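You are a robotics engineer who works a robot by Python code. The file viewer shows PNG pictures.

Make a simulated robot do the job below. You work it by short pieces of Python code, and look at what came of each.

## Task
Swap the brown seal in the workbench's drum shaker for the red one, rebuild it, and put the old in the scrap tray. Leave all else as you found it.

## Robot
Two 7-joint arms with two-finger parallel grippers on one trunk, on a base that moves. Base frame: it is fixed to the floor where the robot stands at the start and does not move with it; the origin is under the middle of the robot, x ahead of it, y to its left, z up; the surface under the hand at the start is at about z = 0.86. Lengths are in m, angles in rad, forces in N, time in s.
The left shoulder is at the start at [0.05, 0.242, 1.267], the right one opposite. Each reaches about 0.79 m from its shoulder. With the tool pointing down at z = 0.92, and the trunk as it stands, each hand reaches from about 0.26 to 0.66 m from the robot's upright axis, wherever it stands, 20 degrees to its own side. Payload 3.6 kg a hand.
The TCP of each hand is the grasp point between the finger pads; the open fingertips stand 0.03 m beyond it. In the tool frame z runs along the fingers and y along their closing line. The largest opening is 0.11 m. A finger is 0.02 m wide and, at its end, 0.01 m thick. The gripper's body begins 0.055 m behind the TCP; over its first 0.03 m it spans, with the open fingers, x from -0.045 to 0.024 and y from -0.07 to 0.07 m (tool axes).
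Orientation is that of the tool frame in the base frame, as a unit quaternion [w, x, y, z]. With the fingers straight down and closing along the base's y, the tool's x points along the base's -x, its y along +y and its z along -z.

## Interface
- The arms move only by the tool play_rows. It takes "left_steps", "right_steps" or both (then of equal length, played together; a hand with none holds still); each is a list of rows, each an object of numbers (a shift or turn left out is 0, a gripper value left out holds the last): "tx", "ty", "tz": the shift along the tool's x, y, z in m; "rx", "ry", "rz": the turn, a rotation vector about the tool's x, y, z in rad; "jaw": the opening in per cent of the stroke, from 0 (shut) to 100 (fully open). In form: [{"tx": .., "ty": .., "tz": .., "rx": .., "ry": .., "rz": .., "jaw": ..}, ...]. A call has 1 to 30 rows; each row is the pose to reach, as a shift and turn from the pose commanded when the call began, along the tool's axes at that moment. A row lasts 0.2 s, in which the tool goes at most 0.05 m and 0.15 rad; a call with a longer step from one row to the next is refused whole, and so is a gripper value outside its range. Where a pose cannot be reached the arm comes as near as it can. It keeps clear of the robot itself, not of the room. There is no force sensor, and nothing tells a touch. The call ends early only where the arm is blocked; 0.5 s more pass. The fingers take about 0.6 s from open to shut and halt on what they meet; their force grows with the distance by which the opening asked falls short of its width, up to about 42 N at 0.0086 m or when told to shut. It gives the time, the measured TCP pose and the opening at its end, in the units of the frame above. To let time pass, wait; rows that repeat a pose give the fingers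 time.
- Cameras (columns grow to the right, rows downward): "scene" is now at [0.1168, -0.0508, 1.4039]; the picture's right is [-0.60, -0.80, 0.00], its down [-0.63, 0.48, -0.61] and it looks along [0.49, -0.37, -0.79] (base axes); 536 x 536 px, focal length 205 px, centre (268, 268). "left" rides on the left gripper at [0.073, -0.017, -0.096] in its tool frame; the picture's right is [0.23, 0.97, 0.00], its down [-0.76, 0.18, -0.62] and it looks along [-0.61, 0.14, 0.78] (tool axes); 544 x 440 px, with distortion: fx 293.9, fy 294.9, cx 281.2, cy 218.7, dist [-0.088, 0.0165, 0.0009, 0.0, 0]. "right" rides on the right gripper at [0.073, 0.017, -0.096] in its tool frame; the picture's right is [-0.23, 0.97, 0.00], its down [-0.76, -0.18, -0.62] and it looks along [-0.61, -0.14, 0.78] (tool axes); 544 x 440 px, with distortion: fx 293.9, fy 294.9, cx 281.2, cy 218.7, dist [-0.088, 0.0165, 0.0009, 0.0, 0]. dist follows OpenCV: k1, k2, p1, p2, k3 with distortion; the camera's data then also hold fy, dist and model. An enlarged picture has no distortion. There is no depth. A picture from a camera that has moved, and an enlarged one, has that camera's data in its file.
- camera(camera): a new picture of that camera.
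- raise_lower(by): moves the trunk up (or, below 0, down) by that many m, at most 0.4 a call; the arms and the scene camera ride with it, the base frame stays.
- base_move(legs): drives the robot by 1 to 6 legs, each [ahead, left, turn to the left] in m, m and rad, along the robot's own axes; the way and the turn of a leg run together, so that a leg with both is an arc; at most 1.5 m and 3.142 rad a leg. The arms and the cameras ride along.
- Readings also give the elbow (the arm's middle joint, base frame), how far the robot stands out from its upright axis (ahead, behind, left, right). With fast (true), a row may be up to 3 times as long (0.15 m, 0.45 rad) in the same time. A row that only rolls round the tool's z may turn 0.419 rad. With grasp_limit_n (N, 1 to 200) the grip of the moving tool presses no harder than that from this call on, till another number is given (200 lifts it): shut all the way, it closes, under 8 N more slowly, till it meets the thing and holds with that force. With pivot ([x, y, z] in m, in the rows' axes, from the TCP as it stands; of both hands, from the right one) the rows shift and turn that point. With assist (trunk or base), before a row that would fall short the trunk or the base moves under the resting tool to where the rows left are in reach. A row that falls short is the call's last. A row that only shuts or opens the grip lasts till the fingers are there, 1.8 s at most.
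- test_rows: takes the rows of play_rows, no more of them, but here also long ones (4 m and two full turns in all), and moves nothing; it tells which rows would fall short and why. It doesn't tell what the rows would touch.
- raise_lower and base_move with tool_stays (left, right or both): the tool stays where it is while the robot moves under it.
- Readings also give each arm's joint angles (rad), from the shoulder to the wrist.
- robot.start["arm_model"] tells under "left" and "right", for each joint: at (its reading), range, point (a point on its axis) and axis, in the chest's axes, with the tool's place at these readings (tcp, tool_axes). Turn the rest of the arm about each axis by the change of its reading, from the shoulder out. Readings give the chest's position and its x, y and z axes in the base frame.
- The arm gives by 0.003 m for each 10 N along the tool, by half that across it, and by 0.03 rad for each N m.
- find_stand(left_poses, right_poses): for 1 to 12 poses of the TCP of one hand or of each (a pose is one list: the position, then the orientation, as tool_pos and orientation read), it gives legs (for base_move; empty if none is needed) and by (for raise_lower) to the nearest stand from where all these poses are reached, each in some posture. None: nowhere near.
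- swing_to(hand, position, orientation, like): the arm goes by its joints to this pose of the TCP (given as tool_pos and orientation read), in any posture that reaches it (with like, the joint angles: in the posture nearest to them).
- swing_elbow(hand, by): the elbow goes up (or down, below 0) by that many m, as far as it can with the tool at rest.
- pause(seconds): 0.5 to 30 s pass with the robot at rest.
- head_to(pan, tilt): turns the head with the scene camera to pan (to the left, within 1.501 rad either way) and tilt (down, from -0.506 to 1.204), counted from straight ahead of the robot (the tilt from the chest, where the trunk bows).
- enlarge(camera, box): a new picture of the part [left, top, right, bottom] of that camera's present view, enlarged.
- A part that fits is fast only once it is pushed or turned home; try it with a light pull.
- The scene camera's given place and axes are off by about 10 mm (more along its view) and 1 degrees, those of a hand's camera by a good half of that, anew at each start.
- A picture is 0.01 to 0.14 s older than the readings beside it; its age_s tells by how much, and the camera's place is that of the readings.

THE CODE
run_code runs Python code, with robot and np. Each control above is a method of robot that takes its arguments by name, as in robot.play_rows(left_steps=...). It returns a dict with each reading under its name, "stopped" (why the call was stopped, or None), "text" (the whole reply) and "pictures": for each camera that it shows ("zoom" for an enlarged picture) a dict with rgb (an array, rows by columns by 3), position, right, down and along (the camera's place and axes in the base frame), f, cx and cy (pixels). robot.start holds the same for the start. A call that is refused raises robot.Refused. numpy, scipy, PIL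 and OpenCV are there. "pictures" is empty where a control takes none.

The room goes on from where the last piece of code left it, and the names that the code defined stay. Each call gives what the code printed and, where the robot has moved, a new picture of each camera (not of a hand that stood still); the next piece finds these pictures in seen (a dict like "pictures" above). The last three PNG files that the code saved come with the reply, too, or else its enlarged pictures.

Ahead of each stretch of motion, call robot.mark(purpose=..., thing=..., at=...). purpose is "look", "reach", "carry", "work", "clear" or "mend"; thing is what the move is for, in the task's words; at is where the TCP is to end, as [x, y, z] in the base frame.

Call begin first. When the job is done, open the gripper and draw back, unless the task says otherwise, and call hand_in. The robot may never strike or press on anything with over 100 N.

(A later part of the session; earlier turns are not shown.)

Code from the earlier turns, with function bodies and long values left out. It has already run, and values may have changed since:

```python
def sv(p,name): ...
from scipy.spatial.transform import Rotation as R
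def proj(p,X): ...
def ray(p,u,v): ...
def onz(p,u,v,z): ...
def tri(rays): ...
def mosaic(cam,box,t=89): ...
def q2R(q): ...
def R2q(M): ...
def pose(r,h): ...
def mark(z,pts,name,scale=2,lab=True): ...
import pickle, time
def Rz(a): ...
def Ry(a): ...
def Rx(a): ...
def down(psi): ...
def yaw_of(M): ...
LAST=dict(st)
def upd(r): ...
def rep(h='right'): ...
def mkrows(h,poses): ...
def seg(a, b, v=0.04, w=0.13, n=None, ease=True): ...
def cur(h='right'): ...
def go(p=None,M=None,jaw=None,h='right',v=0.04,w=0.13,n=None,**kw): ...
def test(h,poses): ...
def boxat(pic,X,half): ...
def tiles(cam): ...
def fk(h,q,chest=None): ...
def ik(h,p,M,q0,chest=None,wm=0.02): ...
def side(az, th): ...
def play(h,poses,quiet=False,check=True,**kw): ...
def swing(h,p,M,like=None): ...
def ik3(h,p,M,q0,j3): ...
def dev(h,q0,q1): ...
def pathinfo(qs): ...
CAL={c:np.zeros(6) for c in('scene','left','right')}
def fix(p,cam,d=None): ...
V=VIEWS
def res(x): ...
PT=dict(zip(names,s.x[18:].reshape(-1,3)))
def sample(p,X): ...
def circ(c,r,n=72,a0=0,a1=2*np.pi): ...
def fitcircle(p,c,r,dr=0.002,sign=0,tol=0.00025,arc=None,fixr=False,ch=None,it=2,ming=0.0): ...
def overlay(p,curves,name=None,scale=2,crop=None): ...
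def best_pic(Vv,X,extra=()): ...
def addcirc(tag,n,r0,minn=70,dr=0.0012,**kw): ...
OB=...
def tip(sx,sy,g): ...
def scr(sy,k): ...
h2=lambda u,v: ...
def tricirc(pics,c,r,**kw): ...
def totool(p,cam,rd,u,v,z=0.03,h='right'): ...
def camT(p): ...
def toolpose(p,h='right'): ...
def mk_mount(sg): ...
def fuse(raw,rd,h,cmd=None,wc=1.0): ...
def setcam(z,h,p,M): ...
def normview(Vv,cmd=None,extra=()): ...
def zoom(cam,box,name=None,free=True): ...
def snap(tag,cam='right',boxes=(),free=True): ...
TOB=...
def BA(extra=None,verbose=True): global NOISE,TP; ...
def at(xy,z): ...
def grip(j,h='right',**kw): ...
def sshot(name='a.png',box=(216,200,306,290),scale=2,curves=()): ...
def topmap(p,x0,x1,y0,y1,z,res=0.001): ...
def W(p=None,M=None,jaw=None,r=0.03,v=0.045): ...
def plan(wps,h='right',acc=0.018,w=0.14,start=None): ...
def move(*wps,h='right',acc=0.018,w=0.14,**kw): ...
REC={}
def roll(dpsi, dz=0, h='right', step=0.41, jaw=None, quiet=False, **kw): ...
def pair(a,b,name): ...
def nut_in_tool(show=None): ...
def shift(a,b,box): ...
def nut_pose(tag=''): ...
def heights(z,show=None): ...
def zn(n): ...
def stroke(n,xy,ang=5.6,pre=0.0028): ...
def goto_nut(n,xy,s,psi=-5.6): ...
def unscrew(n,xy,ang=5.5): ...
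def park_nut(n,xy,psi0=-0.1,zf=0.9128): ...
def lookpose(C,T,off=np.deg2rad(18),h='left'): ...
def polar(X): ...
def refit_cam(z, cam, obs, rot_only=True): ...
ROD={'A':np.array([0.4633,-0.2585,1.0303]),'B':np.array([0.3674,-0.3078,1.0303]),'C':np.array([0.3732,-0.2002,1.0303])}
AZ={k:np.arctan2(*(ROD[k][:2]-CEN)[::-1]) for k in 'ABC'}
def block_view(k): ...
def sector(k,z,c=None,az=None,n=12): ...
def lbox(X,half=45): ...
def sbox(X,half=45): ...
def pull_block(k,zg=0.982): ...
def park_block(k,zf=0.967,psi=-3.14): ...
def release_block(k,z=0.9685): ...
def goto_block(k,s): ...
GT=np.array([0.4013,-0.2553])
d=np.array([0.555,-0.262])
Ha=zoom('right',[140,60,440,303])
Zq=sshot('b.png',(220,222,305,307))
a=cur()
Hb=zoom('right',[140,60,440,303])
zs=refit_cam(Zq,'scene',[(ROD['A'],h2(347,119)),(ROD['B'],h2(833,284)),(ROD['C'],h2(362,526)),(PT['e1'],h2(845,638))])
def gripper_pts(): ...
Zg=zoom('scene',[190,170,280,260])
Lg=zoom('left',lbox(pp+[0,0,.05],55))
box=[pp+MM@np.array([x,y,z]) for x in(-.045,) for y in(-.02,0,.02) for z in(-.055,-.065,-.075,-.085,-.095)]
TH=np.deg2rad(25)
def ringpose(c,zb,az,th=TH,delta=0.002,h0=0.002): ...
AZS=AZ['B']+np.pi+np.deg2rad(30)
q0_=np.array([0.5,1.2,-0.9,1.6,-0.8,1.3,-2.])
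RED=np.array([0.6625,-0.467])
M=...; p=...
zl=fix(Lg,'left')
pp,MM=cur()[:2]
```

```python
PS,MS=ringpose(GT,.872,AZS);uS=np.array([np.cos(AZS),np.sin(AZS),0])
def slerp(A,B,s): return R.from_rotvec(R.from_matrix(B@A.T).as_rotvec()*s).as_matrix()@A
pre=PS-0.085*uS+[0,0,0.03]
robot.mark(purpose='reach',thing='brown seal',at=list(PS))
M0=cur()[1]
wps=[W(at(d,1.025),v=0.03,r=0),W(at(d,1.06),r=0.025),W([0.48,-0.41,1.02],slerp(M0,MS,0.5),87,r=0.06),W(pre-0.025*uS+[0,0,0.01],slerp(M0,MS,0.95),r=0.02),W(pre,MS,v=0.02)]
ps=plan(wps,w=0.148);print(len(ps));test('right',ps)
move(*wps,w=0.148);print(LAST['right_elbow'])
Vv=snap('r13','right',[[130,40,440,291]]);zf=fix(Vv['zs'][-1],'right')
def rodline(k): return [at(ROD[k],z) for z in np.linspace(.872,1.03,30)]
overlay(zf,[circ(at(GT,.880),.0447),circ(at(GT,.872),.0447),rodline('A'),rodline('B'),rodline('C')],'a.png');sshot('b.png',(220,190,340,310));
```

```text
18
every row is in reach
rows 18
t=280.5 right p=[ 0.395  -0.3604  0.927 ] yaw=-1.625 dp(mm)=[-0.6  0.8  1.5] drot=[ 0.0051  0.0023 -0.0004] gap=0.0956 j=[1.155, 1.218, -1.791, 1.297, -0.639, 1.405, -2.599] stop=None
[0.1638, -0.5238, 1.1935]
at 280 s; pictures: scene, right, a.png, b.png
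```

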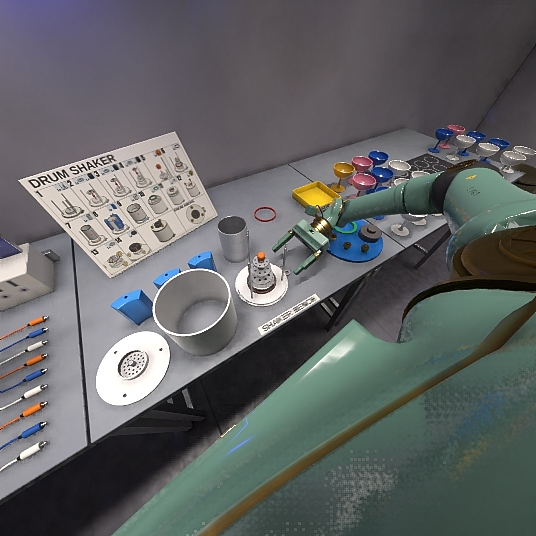

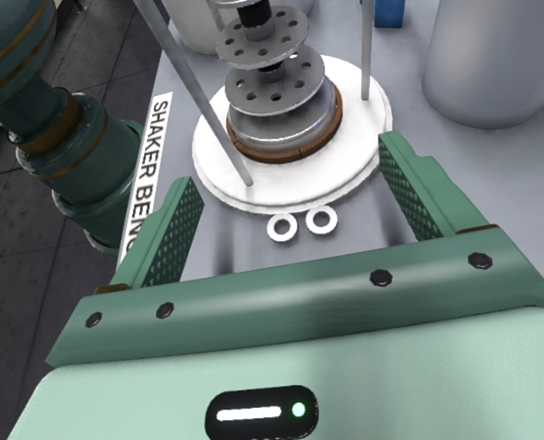

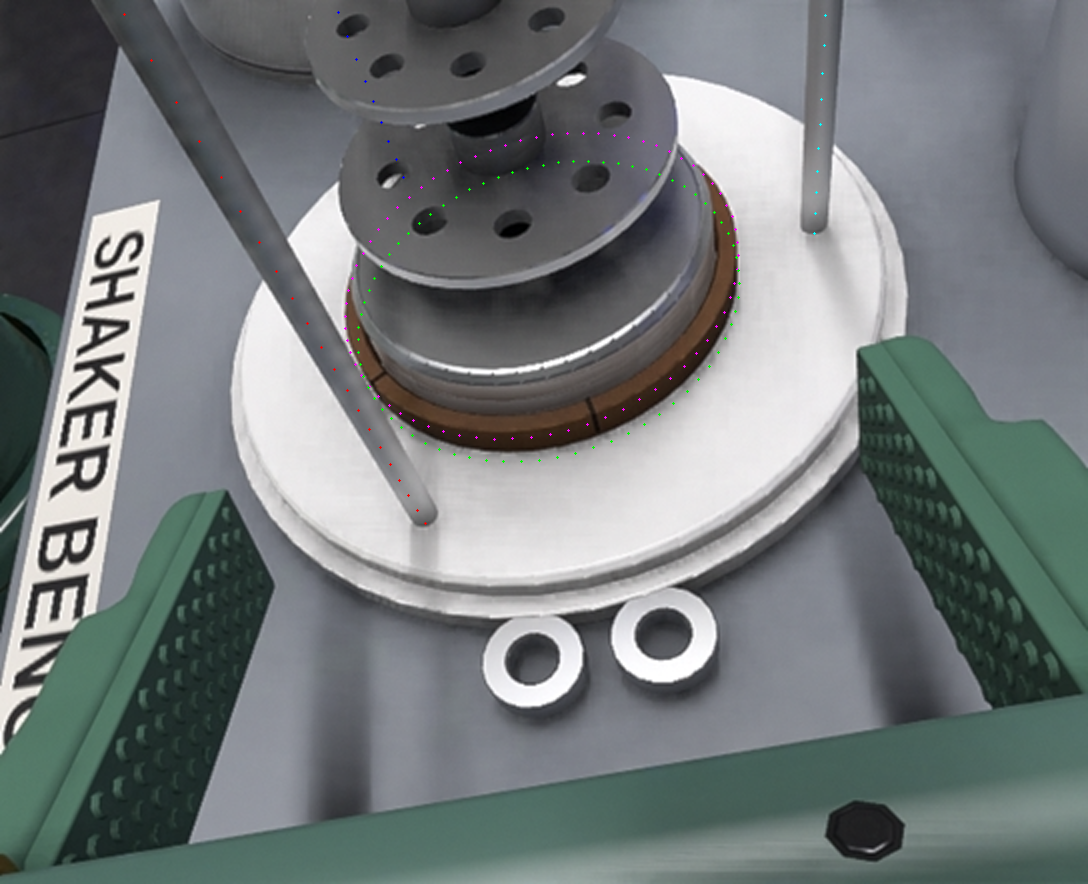

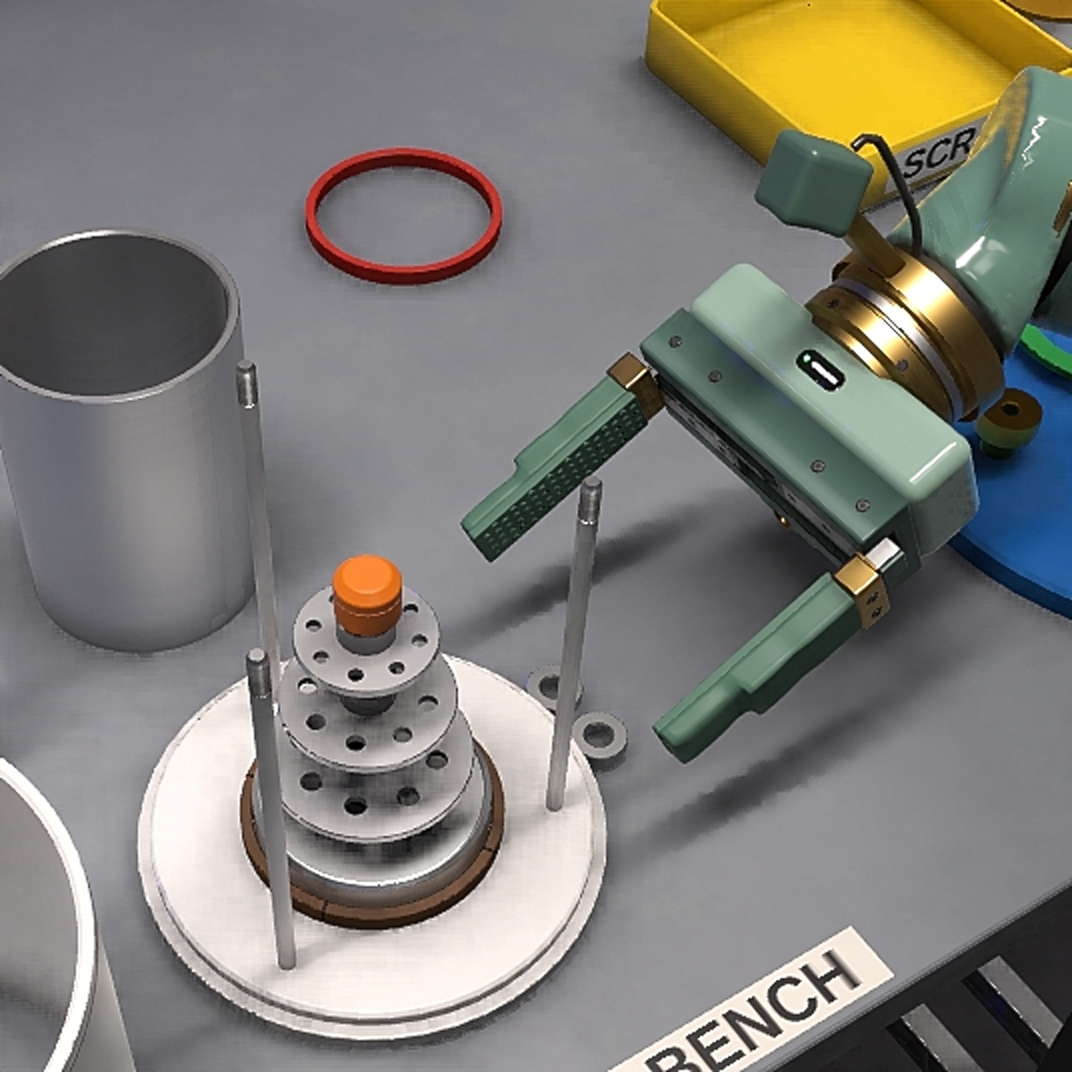

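```python
OB[:]=[o for o in OB]
for tag in('r6','r10','r11','bB','bA','r13'):
    for n in('e1','e2'): print(tag,n,addcirc(tag,n,.00563,sign=1,dr=0.003,minn=80),end='; ')
for tag,n in(('r6','B'),('nA','A'),('nC','C')):
    print(addcirc(tag,n,.0041,sign=1))
for k in 'ABC':PT['t'+k]=ROD[k].copy()
z11=V['r11']['zs'][0];z10=V['r10']['zs'][-1]
OB+=[('r11','right',z11,'tA',h2(380,159),.0008),('r11','right',z11,'tB',h2(920,762),.001),
 ('r10','right',z10,'tA',h2(390,133),.0008),('r10','right',z10,'tB',h2(897,715),.001),('r10','right',z10,'tC',h2(257,840),.001),
 ('r9','right',V['r9']['zs'][-1],'tA',h2(577,307),.001),('r9','right',V['r9']['zs'][-1],'tC',h2(302,687),.001),
 ('bB','right',V['bB']['zs'][0],'tB',h2(545,789),.0015),('bA','right',V['bA']['zs'][0],'tA',h2(548,784),.0015),('bC','right',V['bC']['zs'][0],'tC',h2(547,794),.001)]
S13=snap('s13','scene',[[220,190,340,310]])['zs'][0]
OB+=[('s13','scene',S13,'tA',h2(247,366),.001),('s13','scene',S13,'tB',h2(592,483),.001),('s13','scene',S13,'tC',h2(257,655),.001)]
print(addcirc('s13','e1',.00563,sign=1,dr=0.003,minn=50))
TOB+=[('s13','scene',S13,'r13',scr(1,0),h2(676,341),.0012),('s13','scene',S13,'r13',scr(1,1),h2(715,376),.0012),('s13','scene',S13,'r13',scr(-1,1),h2(818,466),.0012),('s13','scene',S13,'r13',scr(-1,0),h2(863,505),.0012),
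 ('s13','scene',S13,'r13',tip(-1,1,.0956),h2(490,562),.0012)]
def ex(X): return np.concatenate([(X['t'+k][:2]-X[k][:2])/.0005 for k in 'ABC']+[[(X['tA'][2]-X['tB'][2])/.0003,(X['tA'][2]-X['tC'][2])/.0003]])
CAL0={c:CAL[c].copy() for c in CAL}
t0=time.time();BA(ex);print(time.time()-t0)
```

```text
r6 e1 True; r6 e2 True; r10 e1 True; r10 e2 True; r11 e1 True; r11 e2 True; bB e1 True; bB e2 True; bA e1 None; bA e2 True; r13 e1 True; r13 e2 True; True
True
True
True
scene [-0.0011  0.0022  0.0093 -0.0034  0.02    0.0035] sd [0.001  0.0011 0.0015 0.0019 0.0017 0.0019]
left [-0.0006  0.0022  0.009  -0.002   0.0105  0.0007] sd [0.0019 0.0034 0.0035 0.0053 0.0028 0.0054]
right [-0.0018  0.0036 -0.0078 -0.0073 -0.0012  0.0093] sd [0.0001 0.0003 0.0006 0.001  0.001  0.0011]
tool [ 0.0097  0.0009 -0.0002  0.0235 -0.0646  0.0458  0.0251]
A [ 0.4634 -0.2588  1.0405] sd [0.0003 0.0003 0.0006]
B [ 0.3676 -0.3077  1.0403] sd [0.0002 0.0002 0.0006]
C [ 0.3732 -0.2002  1.0406] sd [0.0003 0.0003 0.0006]
K [ 0.4014 -0.2554  1.0555] sd [0.0003 0.0003 0.0006]
e1 [ 0.384  -0.3427  0.8668] sd [0.0002 0.0002 0.0007]
e2 [ 0.41   -0.344   0.8668] sd [0.0002 0.0002 0.0007]
ring [ 0.6608 -0.467   0.8675] sd [0.0011 0.0007 0.0014]
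tA [ 0.4634 -0.2585  1.0304] sd [0.0003 0.0003 0.0006]
tB [ 0.3678 -0.3076  1.0304] sd [0.0003 0.0003 0.0006]
tC [ 0.3731 -0.2004  1.0304] sd [0.0003 0.0003 0.0006]
[('r0', 'B', 1.9, -0.5), ('r1', 'B', -0.2, 1.7), ('r0', 'K', -2.1, 2.4)]
[-0.0, -0.8, -0.2, -0.6, -0.2, -0.1, 0.6, -0.3, -0.4, -0.5, -0.5, -1.0, 0.0, 0.0, -0.0, 0.3, 0.2, -0.2, -0.3, 0.2, -0.0, 0.3, 0.1, 0.0, -0.1, 0.2, 0.1, 0.3, -0.3, -0.1, -0.4, -0.0, 0.0, -0.1, 0.3, -0.1, 0.0, 0.5, -0.5, 0.0, 0.4, 0.8, 0.0, -0.1, -0.1, 0.2, 0.2, 0.1, -0.2, -0.1, -0.4, 0.0, 0.5, 0.4]
bA [-0.15  0.15  0.29 -0.09 -0.04  0.05] cam-true [-1.1  0.5 -0.7] tcp-true [ 1.  -0.2  0.3] cmd-true [ 0.3 -0.4 -0.4]
bB [ 0.58  0.13  0.14 -0.01 -0.38  0.05] cam-true [-0.6 -0.2 -0.1] tcp-true [-1.4 -0.1  0.9] cmd-true [-0.3 -0.1 -0.5]
bC [-0.27 -0.04 -0.02  0.   -0.   -0.  ] cam-true [ 0.1 -0.1  1. ] tcp-true [ 0.4  0.7 -0.7] cmd-true [ 0.3 -0.2 -0.1]
l0 [ 0.11  0.01 -0.04  0.15  0.01  0.1 ] cam-true [-0.4 -0.3  0.1] tcp-true [ 0.2  0.3 -0. ] cmd-true None
nA [-0.25  0.16 -0.08  0.01  0.02 -0.  ] cam-true [ 0.5  0.4 -0.6] tcp-true [0.8 0.4 1.3] cmd-true [-0.  -0.5 -0.1]
nC [-0.17  0.26  0.03  0.02  0.01  0.  ] cam-true [-0.  -1.  -1.2] tcp-true [-0.3  0.3 -0.1] cmd-true [ 0.4 -0.2  0.4]
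r0 [ 0.12  0.15  0.37 -0.09  0.2  -0.53] cam-true [ 0.7 -1.2 -1.3] tcp-true [-0.9  0.9  0.6] cmd-true None
r1 [ 0.27 -0.17  0.51  0.07  0.11  0.33] cam-true [ 0.3  0.  -0.8] tcp-true [-0.8  0.3 -0.2] cmd-true None
r10 [-0.53 -0.31  0.11  0.37 -0.09 -0.34] cam-true [0.  0.2 0.4] tcp-true [0.9 0.7 0.1] cmd-true [ 0.6  0.2 -0.3]
r11 [ 0.12  0.01 -0.36 -0.55  0.4   0.  ] cam-true [-0.8 -1.9 -0.4] tcp-true [0.4 0.9 1.5] cmd-true [-0.1  0.3  0.2]
r13 [ 0.06 -0.66  0.03 -0.04 -0.03 -0.03] cam-true [ 0.3  0.3 -0.6] tcp-true [-0.6  1.4  1.3] cmd-true [ 0.   0.5 -0.3]
r2 [-0.17  0.06 -0.27  0.06  0.19  0.04] cam-true [-0.3 -0.2 -0.4] tcp-true [0.6 0.1 1. ] cmd-true None
r3 [-0.26 -0.04 -0.1   0.44  0.23 -0.31] cam-true [ 0.1 -1.2  0.5] tcp-true [ 0.4  1.6 -0.2] cmd-true [ 0.3 -0.3  0. ]
r4 [ 0.06  0.15 -0.16 -0.2  -0.09  0.5 ] cam-true [-0.1 -1.  -0.5] tcp-true [0.2 0.  0.6] cmd-true [-0.2  0.5  0.4]
r6 [ 0.39  0.23 -0.25  0.26 -0.73  0.19] cam-true [-0.3 -0.4 -0.3] tcp-true [-1.5  0.7  0. ] cmd-true [-0.1 -0.5  0.5]
r9 [ 0.1  -0.16 -0.13 -0.04 -0.01 -0.14] cam-true [-1.2  0.5 -0.6] tcp-true [ 1.5  0.2 -0.2] cmd-true [-0.3  0.   0.5]
s0 [-0.02 -0.03  0.01  0.04  0.02 -0.1 ]
s13 [-0.11 -0.09  0.04  0.14  0.14  0.  ]
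s3 [ 0.14  0.13 -0.09 -0.22 -0.1   0.02]
3.961756944656372
at 280 s; pictures: 542_zoom.png
```

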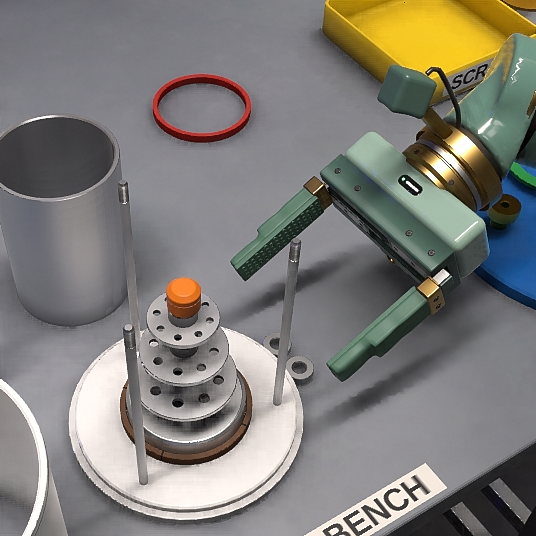

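```python
for k in 'ABC':ROD[k]=np.r_[(PT[k][:2]+PT['t'+k][:2])/2,1.0304]
CEN=np.mean([ROD[k][:2] for k in 'ABC'],0);print(CEN)
def fixn(z,tag):
    q=fix(z,V[tag]['cam']);q['position']=q['position']+NOISE[tag][:3];return q
zf=fixn(V['r13']['zs'][0],'r13');S13b=zoom('scene',[230,255,295,310]);zs=fixn(S13b,'s13')
def zscan(p,r,z0,**kw):
    f=fitcircle(p,at(CEN,z0),r,**kw)
    if f is None:return None
    o,dd=p['position'],f[0]-p['position'];t=((CEN-o[:2])@dd[:2])/(dd[:2]@dd[:2]);X=o+dd*t
    return np.round(X,4),round(f[1]*t*1000,2),f[2]
for nm,r,z0,kw in(('seal top out',.0447,.881,dict(dr=.0012,ch=[1,0,-1],sign=-1)),('seal top in',.041,.881,dict(dr=.0012,ch=[1,0,-1],sign=1)),('plate top',.074,.873,dict(dr=.001)),('boss top',.039,.893,dict(dr=.001)),('ledge',.080,.8668,dict(dr=.001))):
    print(nm,zscan(zf,r,z0,**kw),zscan(zs,r,z0,**kw))
cv=[circ(at(CEN,.881),.0447,100),circ(at(CEN,.8735),.0447,100),circ(at(CEN,.893),.039,100),circ(at(CEN,.8735),.074,100)]+[circ(at(ROD[k],.8735),.0025,10) for k in 'ABC']
z2=zoom('right',[200,60,400,222]);overlay(fixn(z2,'r13'),cv,'a.png');overlay(zs,cv,'b.png');
```

```text
[ 0.4014 -0.2555]
seal top out (array([ 0.4015, -0.2555,  0.881 ]), np.float64(44.38), 77) (array([ 0.4014, -0.2555,  0.8805]), np.float64(44.57), 93)
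seal top in (array([ 0.4014, -0.2555,  0.8811]), np.float64(40.41), 78) (array([ 0.4014, -0.2556,  0.8812]), np.float64(40.76), 65)
plate top (array([ 0.4015, -0.2555,  0.8735]), np.float64(73.95), 87) (array([ 0.4014, -0.2556,  0.873 ]), np.float64(74.12), 87)
boss top (array([ 0.4011, -0.2556,  0.8939]), np.float64(39.04), 60) (array([ 0.4015, -0.2555,  0.8926]), np.float64(38.94), 53)
ledge (array([ 0.4015, -0.2555,  0.8671]), np.float64(79.88), 76) (array([ 0.4014, -0.2555,  0.8668]), np.float64(80.03), 103)
at 280 s; pictures: a.png, b.png
```

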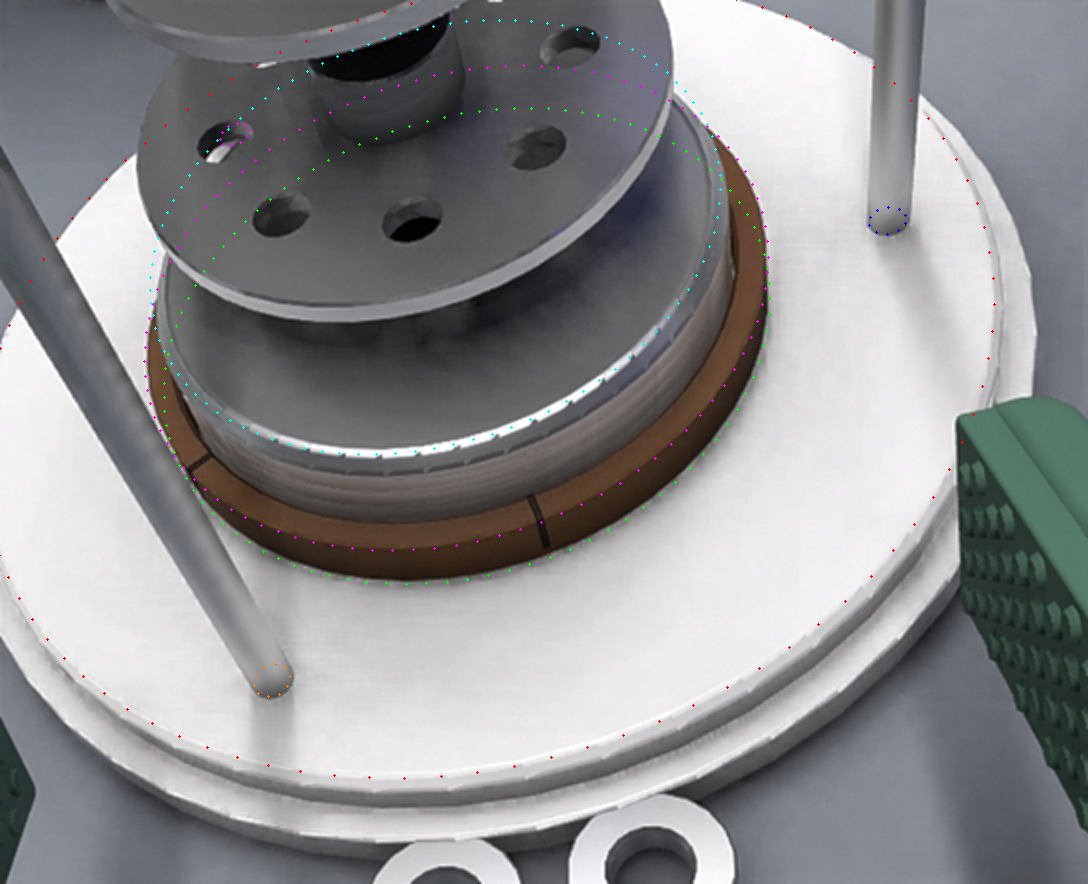

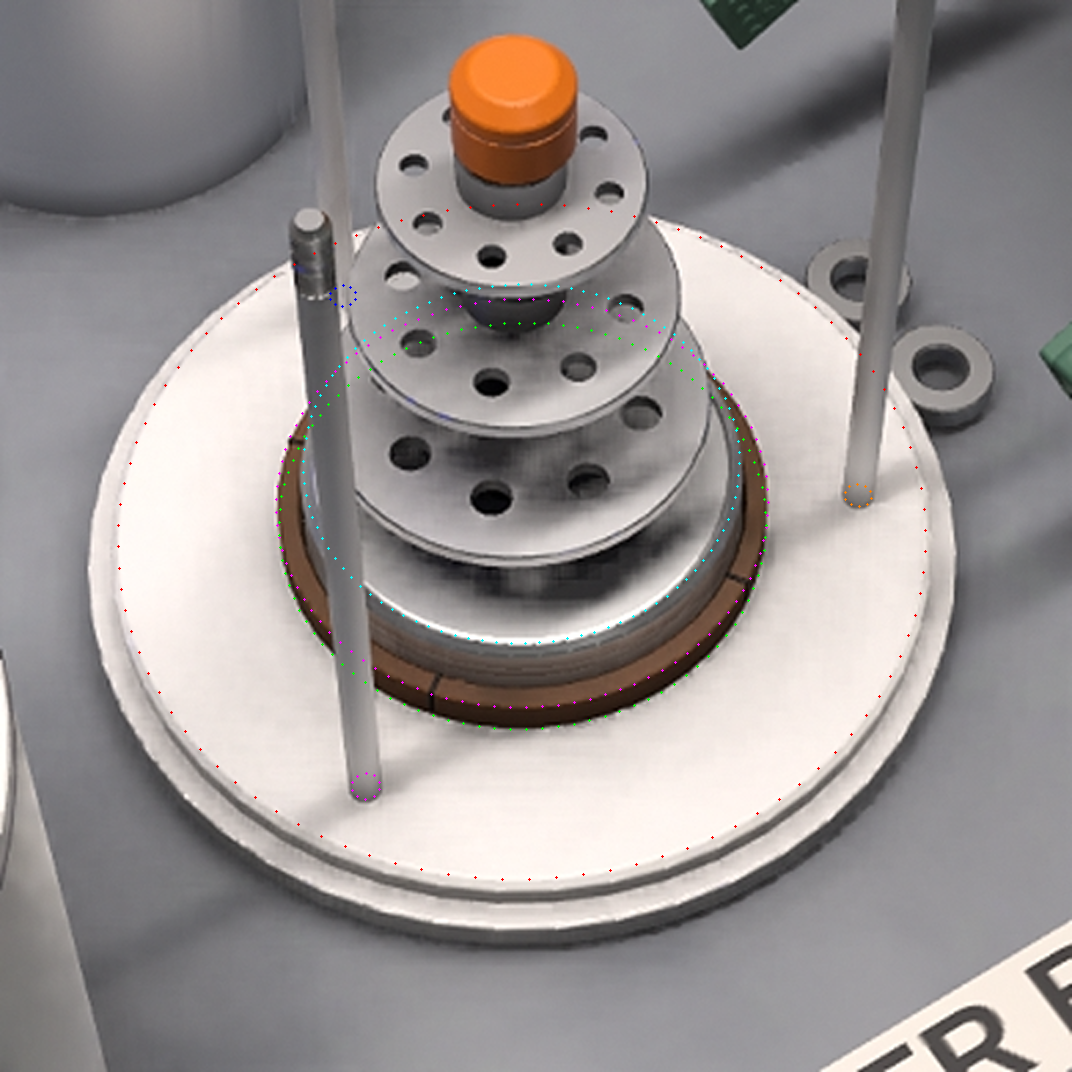

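```python
ZP=0.8733
PS,MS=ringpose(CEN,ZP,AZS,delta=0.0025,h0=0.002);lf=np.array([-uS[1],uS[0],0])
move(W(PS-0.04*uS+[0,0,0.008]+0.0007*lf,v=0.02,r=0.015),W(PS-0.012*uS+[0,0,0.003]+0.0007*lf,v=0.012))
def fing(p,M,g):
    return [p+M@np.array([x,s*(g/2+t),z]) for s in(-1,1) for x in(-.0097,.0097) for t in(0.0009,0.010) for z in(0.03,0.02,0.01)]
z=zoom('right',[130,40,440,291]);overlay(fix(z,'right'),[circ(at(CEN,.881),.0445),rodline('A'),rodline('B'),fing(*cur()[:2],.0956)],'a.png')
sshot('b.png',(230,235,320,325),curves=[fing(*cur()[:2],.0956)]);z=zoom('right',[340,70,460,167],'c.png')
```

```text
rows 6
t=282.0 right p=[ 0.3976 -0.2878  0.8997] yaw=-1.624 dp(mm)=[-1.4  0.3 -0.1] drot=[ 0.0021  0.0055 -0.    ] gap=0.0956 j=[1.087, 1.136, -1.754, 1.424, -0.565, 1.141, -2.478] stop=None
at 282 s; pictures: scene, right, a.png, b.png, c.png
```

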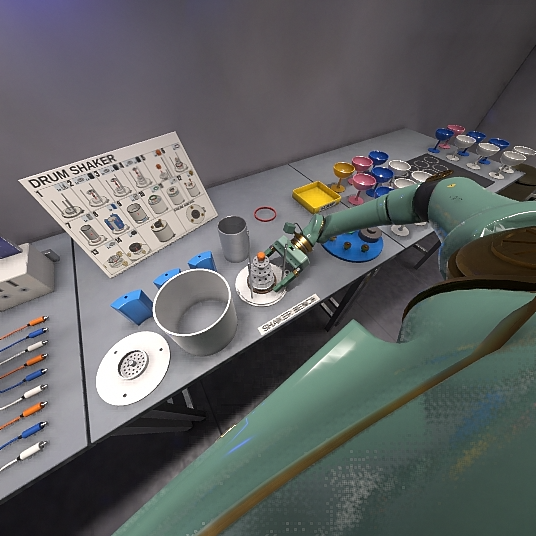

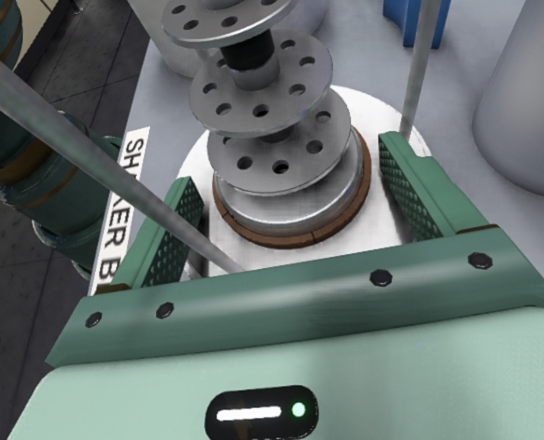

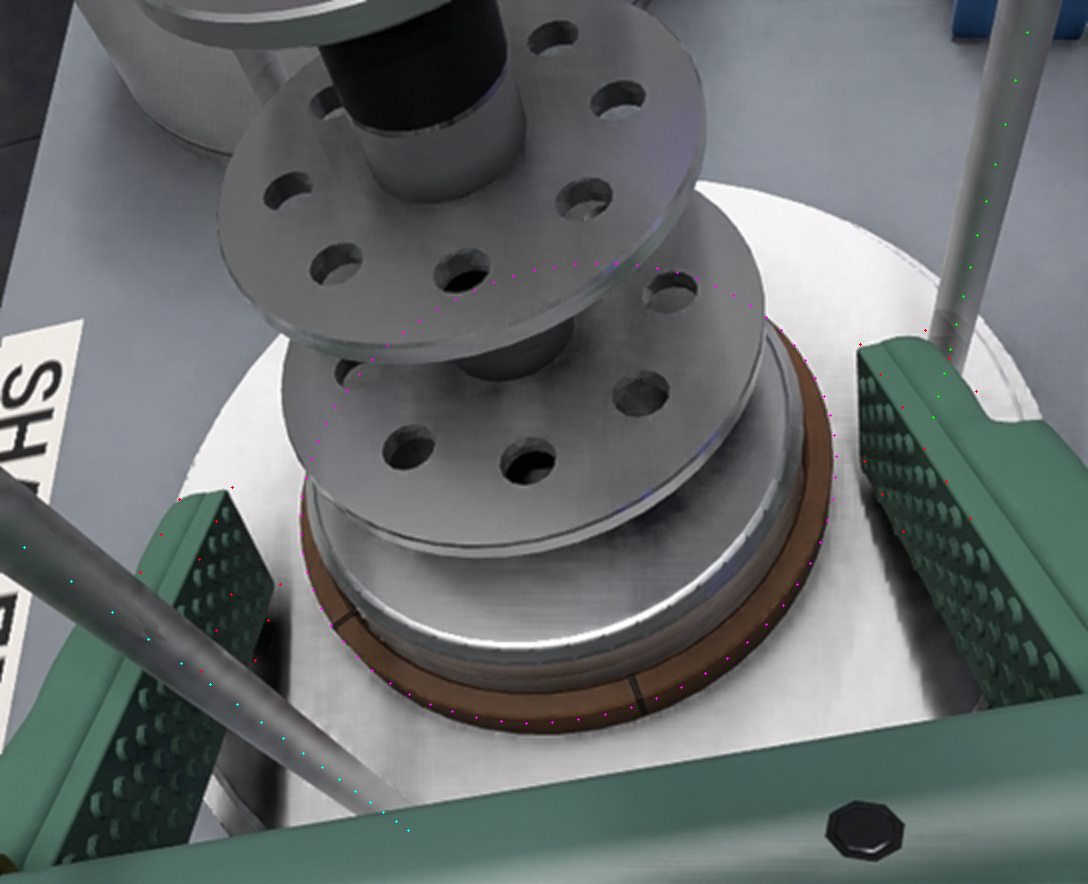

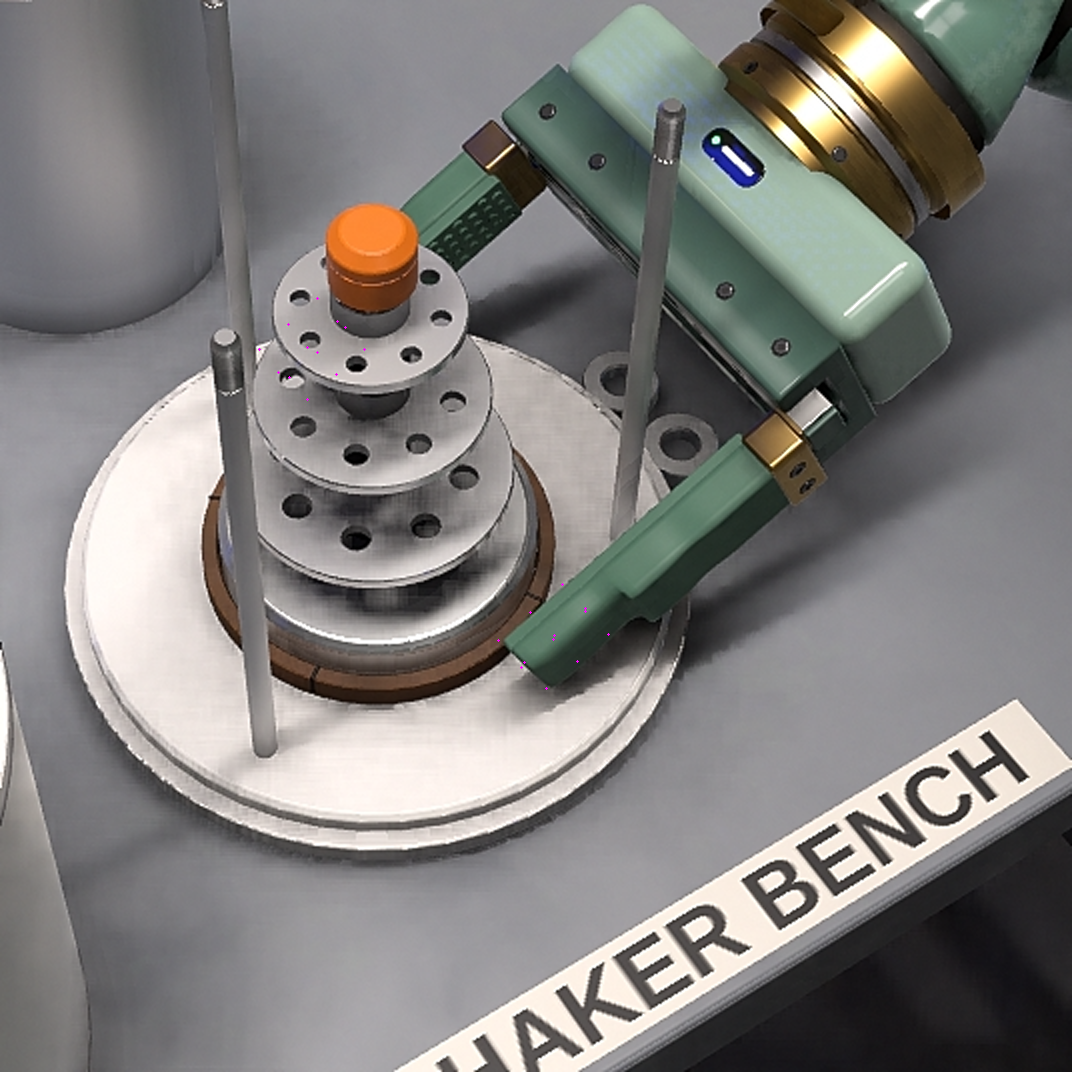

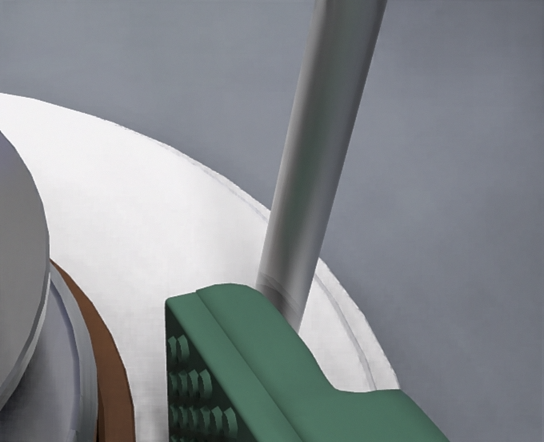

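```python
go(PS+0.0003*lf,v=0.006);grip(0,grasp_limit_n=22)
H0=zoom('right',[130,60,440,311]);S0_=zoom('scene',[230,235,320,325])
robot.mark(purpose='work',thing='brown seal',at=list(PS+[0,0,0.17]))
go(PS+[0,0,0.006],v=0.003)
H1=zoom('right',[130,60,440,311]);S1_=zoom('scene',[230,235,320,325]);pair(H0,H1,'a.png');overlay(S1_,[],'b.png');
```

```text
t=283.0 right p=[ 0.4013 -0.2756  0.899 ] yaw=-1.626 dp(mm)=[1.3 0.5 2.2] drot=[ 0.002   0.0031 -0.0016] gap=0.0956 j=[1.08, 1.115, -1.749, 1.435, -0.559, 1.105, -2.457] stop=None
t=283.8 right p=[ 0.4008 -0.2757  0.8994] yaw=-1.626 dp(mm)=[0.8 0.4 2.6] drot=[ 0.0007 -0.0019 -0.0015] gap=0.0881 j=[1.08, 1.121, -1.747, 1.445, -0.559, 1.093, -2.456] stop=None
t=285.0 right p=[ 0.4019 -0.2758  0.9037] yaw=-1.626 dp(mm)=[1.6 0.3 0.9] drot=[ 0.0007 -0.0019 -0.0015] gap=0.0881 j=[1.091, 1.131, -1.745, 1.461, -0.565, 1.091, -2.442] stop=None
at 285 s; pictures: scene, right, a.png, b.png
```

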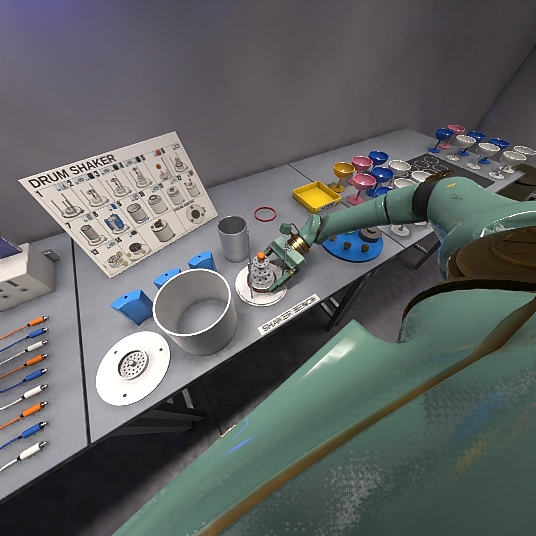

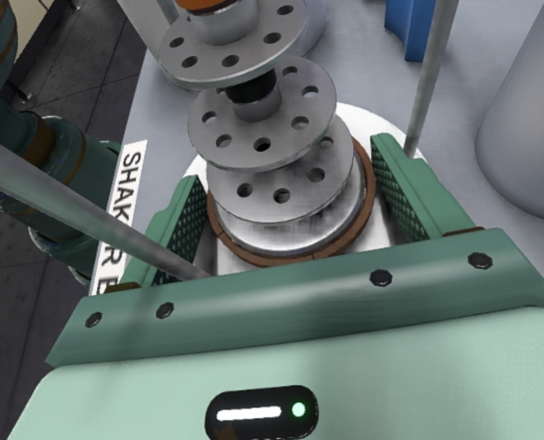

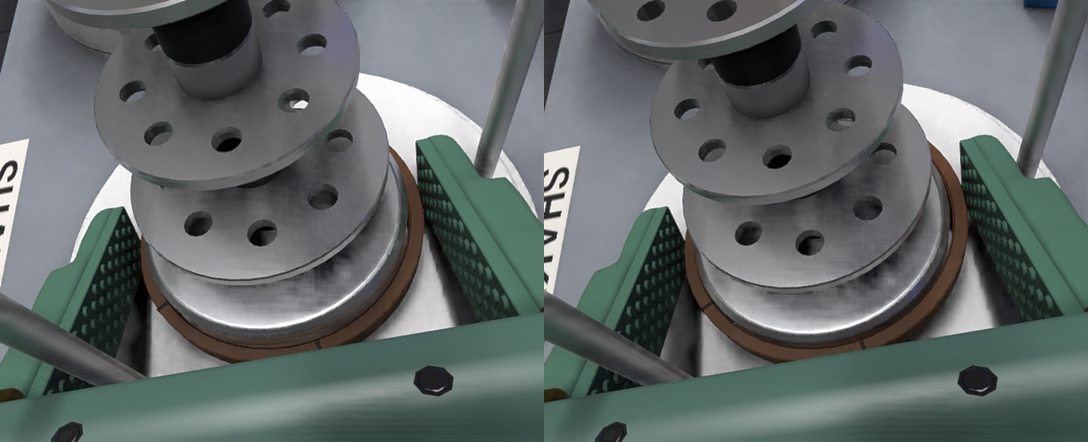

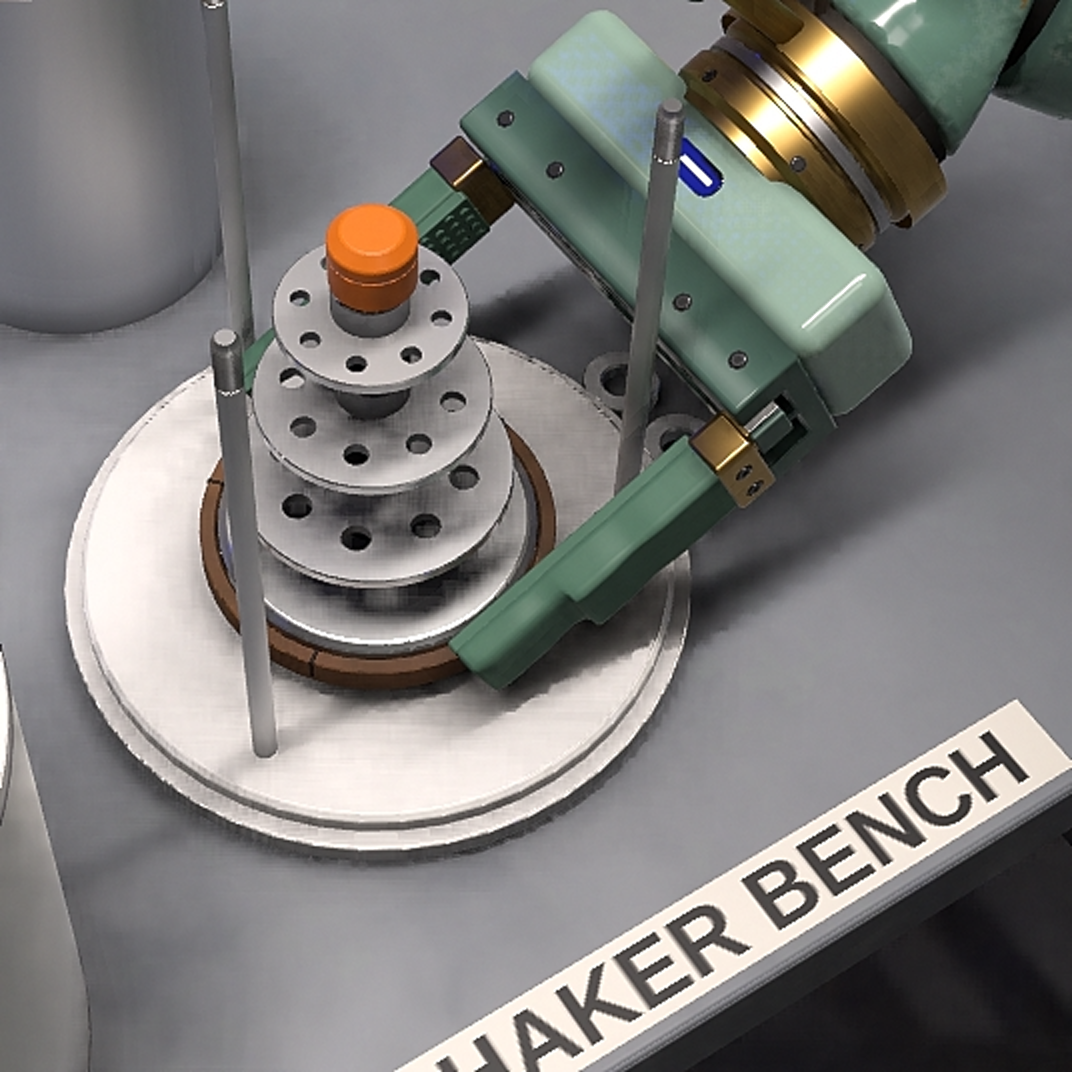

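```python
REC['seal']=dict(pic0=H0,pic1=H1)
OLD=np.array([0.53,-0.395]);AZO=np.deg2rad(55)
PO,MO=ringpose(OLD,0.859,AZO,delta=0.0025,h0=0.002)
move(W(PS+[0,0,0.024],v=0.006,r=0),W(PS+[0,0,0.172],v=0.025),acc=0.012)
H2=zoom('right',[130,60,440,311]);REC['seal']['pic2']=H2;REC['seal']['s2']=zoom('scene',[220,195,320,295]);REC['seal']['l2']=zoom('left',lbox(at(CEN,1.04),50))
robot.mark(purpose='carry',thing='brown seal',at=list(PO))
move(W(at(PO,PS[2]+0.172),MO,r=0.035,v=0.04),W(PO+[0,0,0.02],v=0.035,r=0),W(PO+[0,0,0.005],v=0.008),acc=0.014)
H3=zoom('right',[130,60,440,311]);pair(H2,H3,'a.png');sshot('b.png',sbox(at(OLD,0.88),45));sv(REC['seal']['l2'],'c.png')
```

```text
rows 11
t=287.6 right p=[ 0.4    -0.2761  1.069 ] yaw=-1.627 dp(mm)=[-0.3  0.   0.2] drot=[ 0.0006 -0.0043 -0.003 ] gap=0.0881 j=[1.415, 1.386, -1.67, 1.822, -0.77, 1.15, -1.986] stop=None
rows 15
t=290.9 right p=[ 0.5172 -0.4114  0.8886] yaw=-2.180 dp(mm)=[-1.   0.5  1.1] drot=[0.0004 0.0012 0.0021] gap=0.0881 j=[0.983, 1.009, -1.581, 0.894, -0.3, 1.119, -2.416] stop=None
at 291 s; pictures: scene, right, a.png, b.png, c.png
```

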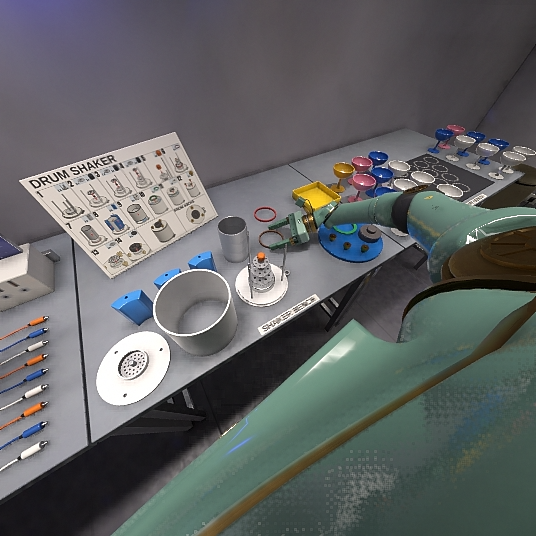

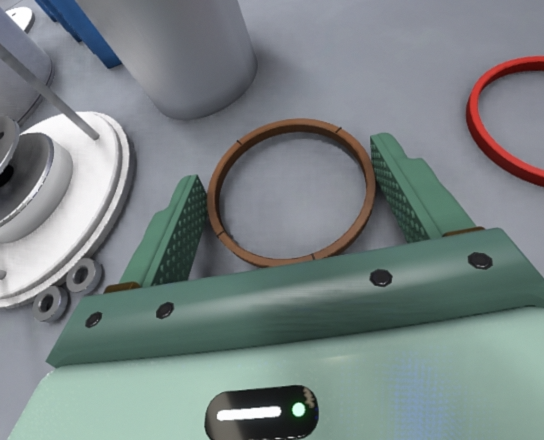

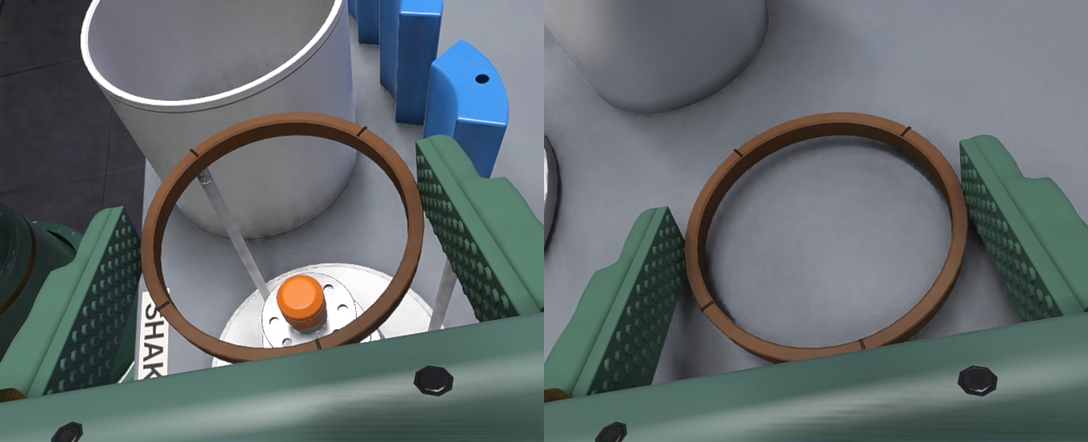

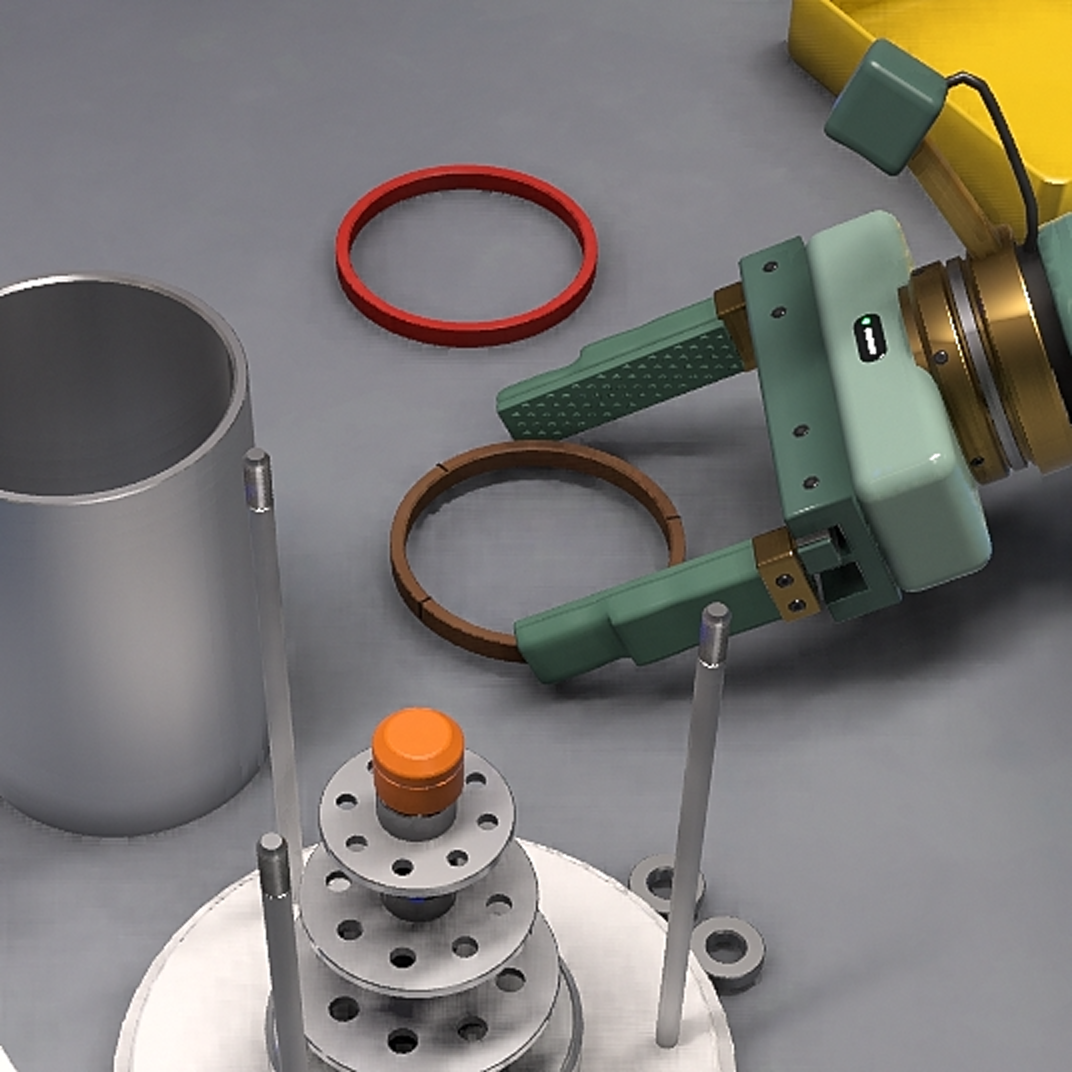

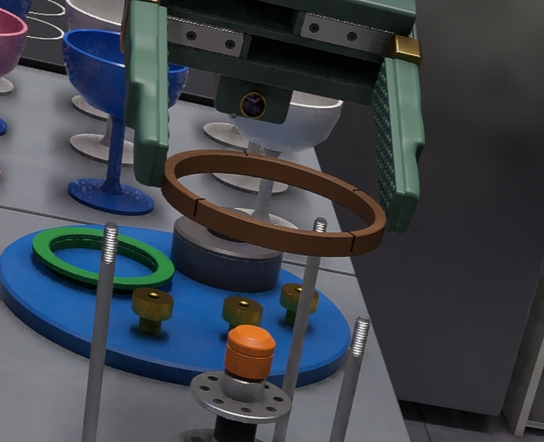

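```python
go(PO+[0,0,0.0005],v=0.004)
robot.mark(purpose='clear',thing='brown seal',at=list(PO+[0,0,0.04]))
grip(91);Hb=zoom('right',[130,60,440,311]);print(shift(H3,Hb,(180,105,380,180)))
zr=fix(zoom('right',[400,30,544,200]),'right');zs=fix(zoom('scene',[240,190,290,240]),'scene')
Xr,rr=tricirc([zr,zs],np.array([.6608,-.467,.8675]),.0445,dr=0.002,sign=-1,ch=[1,-.5,-.5],tol=0.0004)
RED=Xr[:2].copy();AZR=np.deg2rad(12)
PR,MR=ringpose(RED,0.859,AZR,delta=0.0025,h0=0.002);uR=np.array([np.cos(AZR),np.sin(AZR),0])
robot.mark(purpose='reach',thing='red seal',at=list(PR))
wps=[W(PO+[0,0,0.035],v=0.02,r=0.015),W(PR-0.02*uR+[0,0,0.035],MR,r=0.015),W(PR-0.005*uR+[0,0,0.016],v=0.015)]
ps=plan(wps+[W(PR)]);test('right',ps)
move(*wps)
Vv=snap('r14','right',[[130,40,440,291]]);zf=fix(Vv['zs'][-1],'right')
print(fitcircle(zf,at(RED,.867),.0445,dr=0.003,sign=-1,ch=[1,-.5,-.5],tol=0.0003))
overlay(zf,[circ(at(RED,.867),.0445),circ(at(RED,.867),.0406)],'a.png');
```

```text
t=292.0 right p=[ 0.5186 -0.4119  0.883 ] yaw=-2.179 dp(mm)=[ 0.4 -0.   0. ] drot=[-0.0004  0.0027  0.0026] gap=0.0881 j=[0.976, 0.995, -1.578, 0.867, -0.302, 1.133, -2.426] stop=None
t=292.6 right p=[ 0.5179 -0.4119  0.8841] yaw=-2.181 dp(mm)=[-0.3 -0.   1.1] drot=[-0.0024  0.0029  0.0008] gap=0.1002 j=[0.976, 0.997, -1.578, 0.869, -0.302, 1.133, -2.426] stop=None
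[3.24 1.45 0.92]
[ 0.6603 -0.4671  0.8671] r [44.36 44.45] n [62, 120] e [0.1 0.1]
every row is in reach
rows 10
t=295.3 right p=[ 0.6355 -0.4726  0.8984] yaw=-2.928 dp(mm)=[ 0.2 -0.2 -0.1] drot=[-0.0011  0.0052  0.004 ] gap=0.1002 j=[0.969, 0.892, -1.374, 0.853, 0.15, 0.297, -2.093] stop=None
(array([ 0.6608, -0.4669,  0.867 ]), np.float64(0.044418480735537655), 110)
at 295 s; pictures: scene, right, a.png
```

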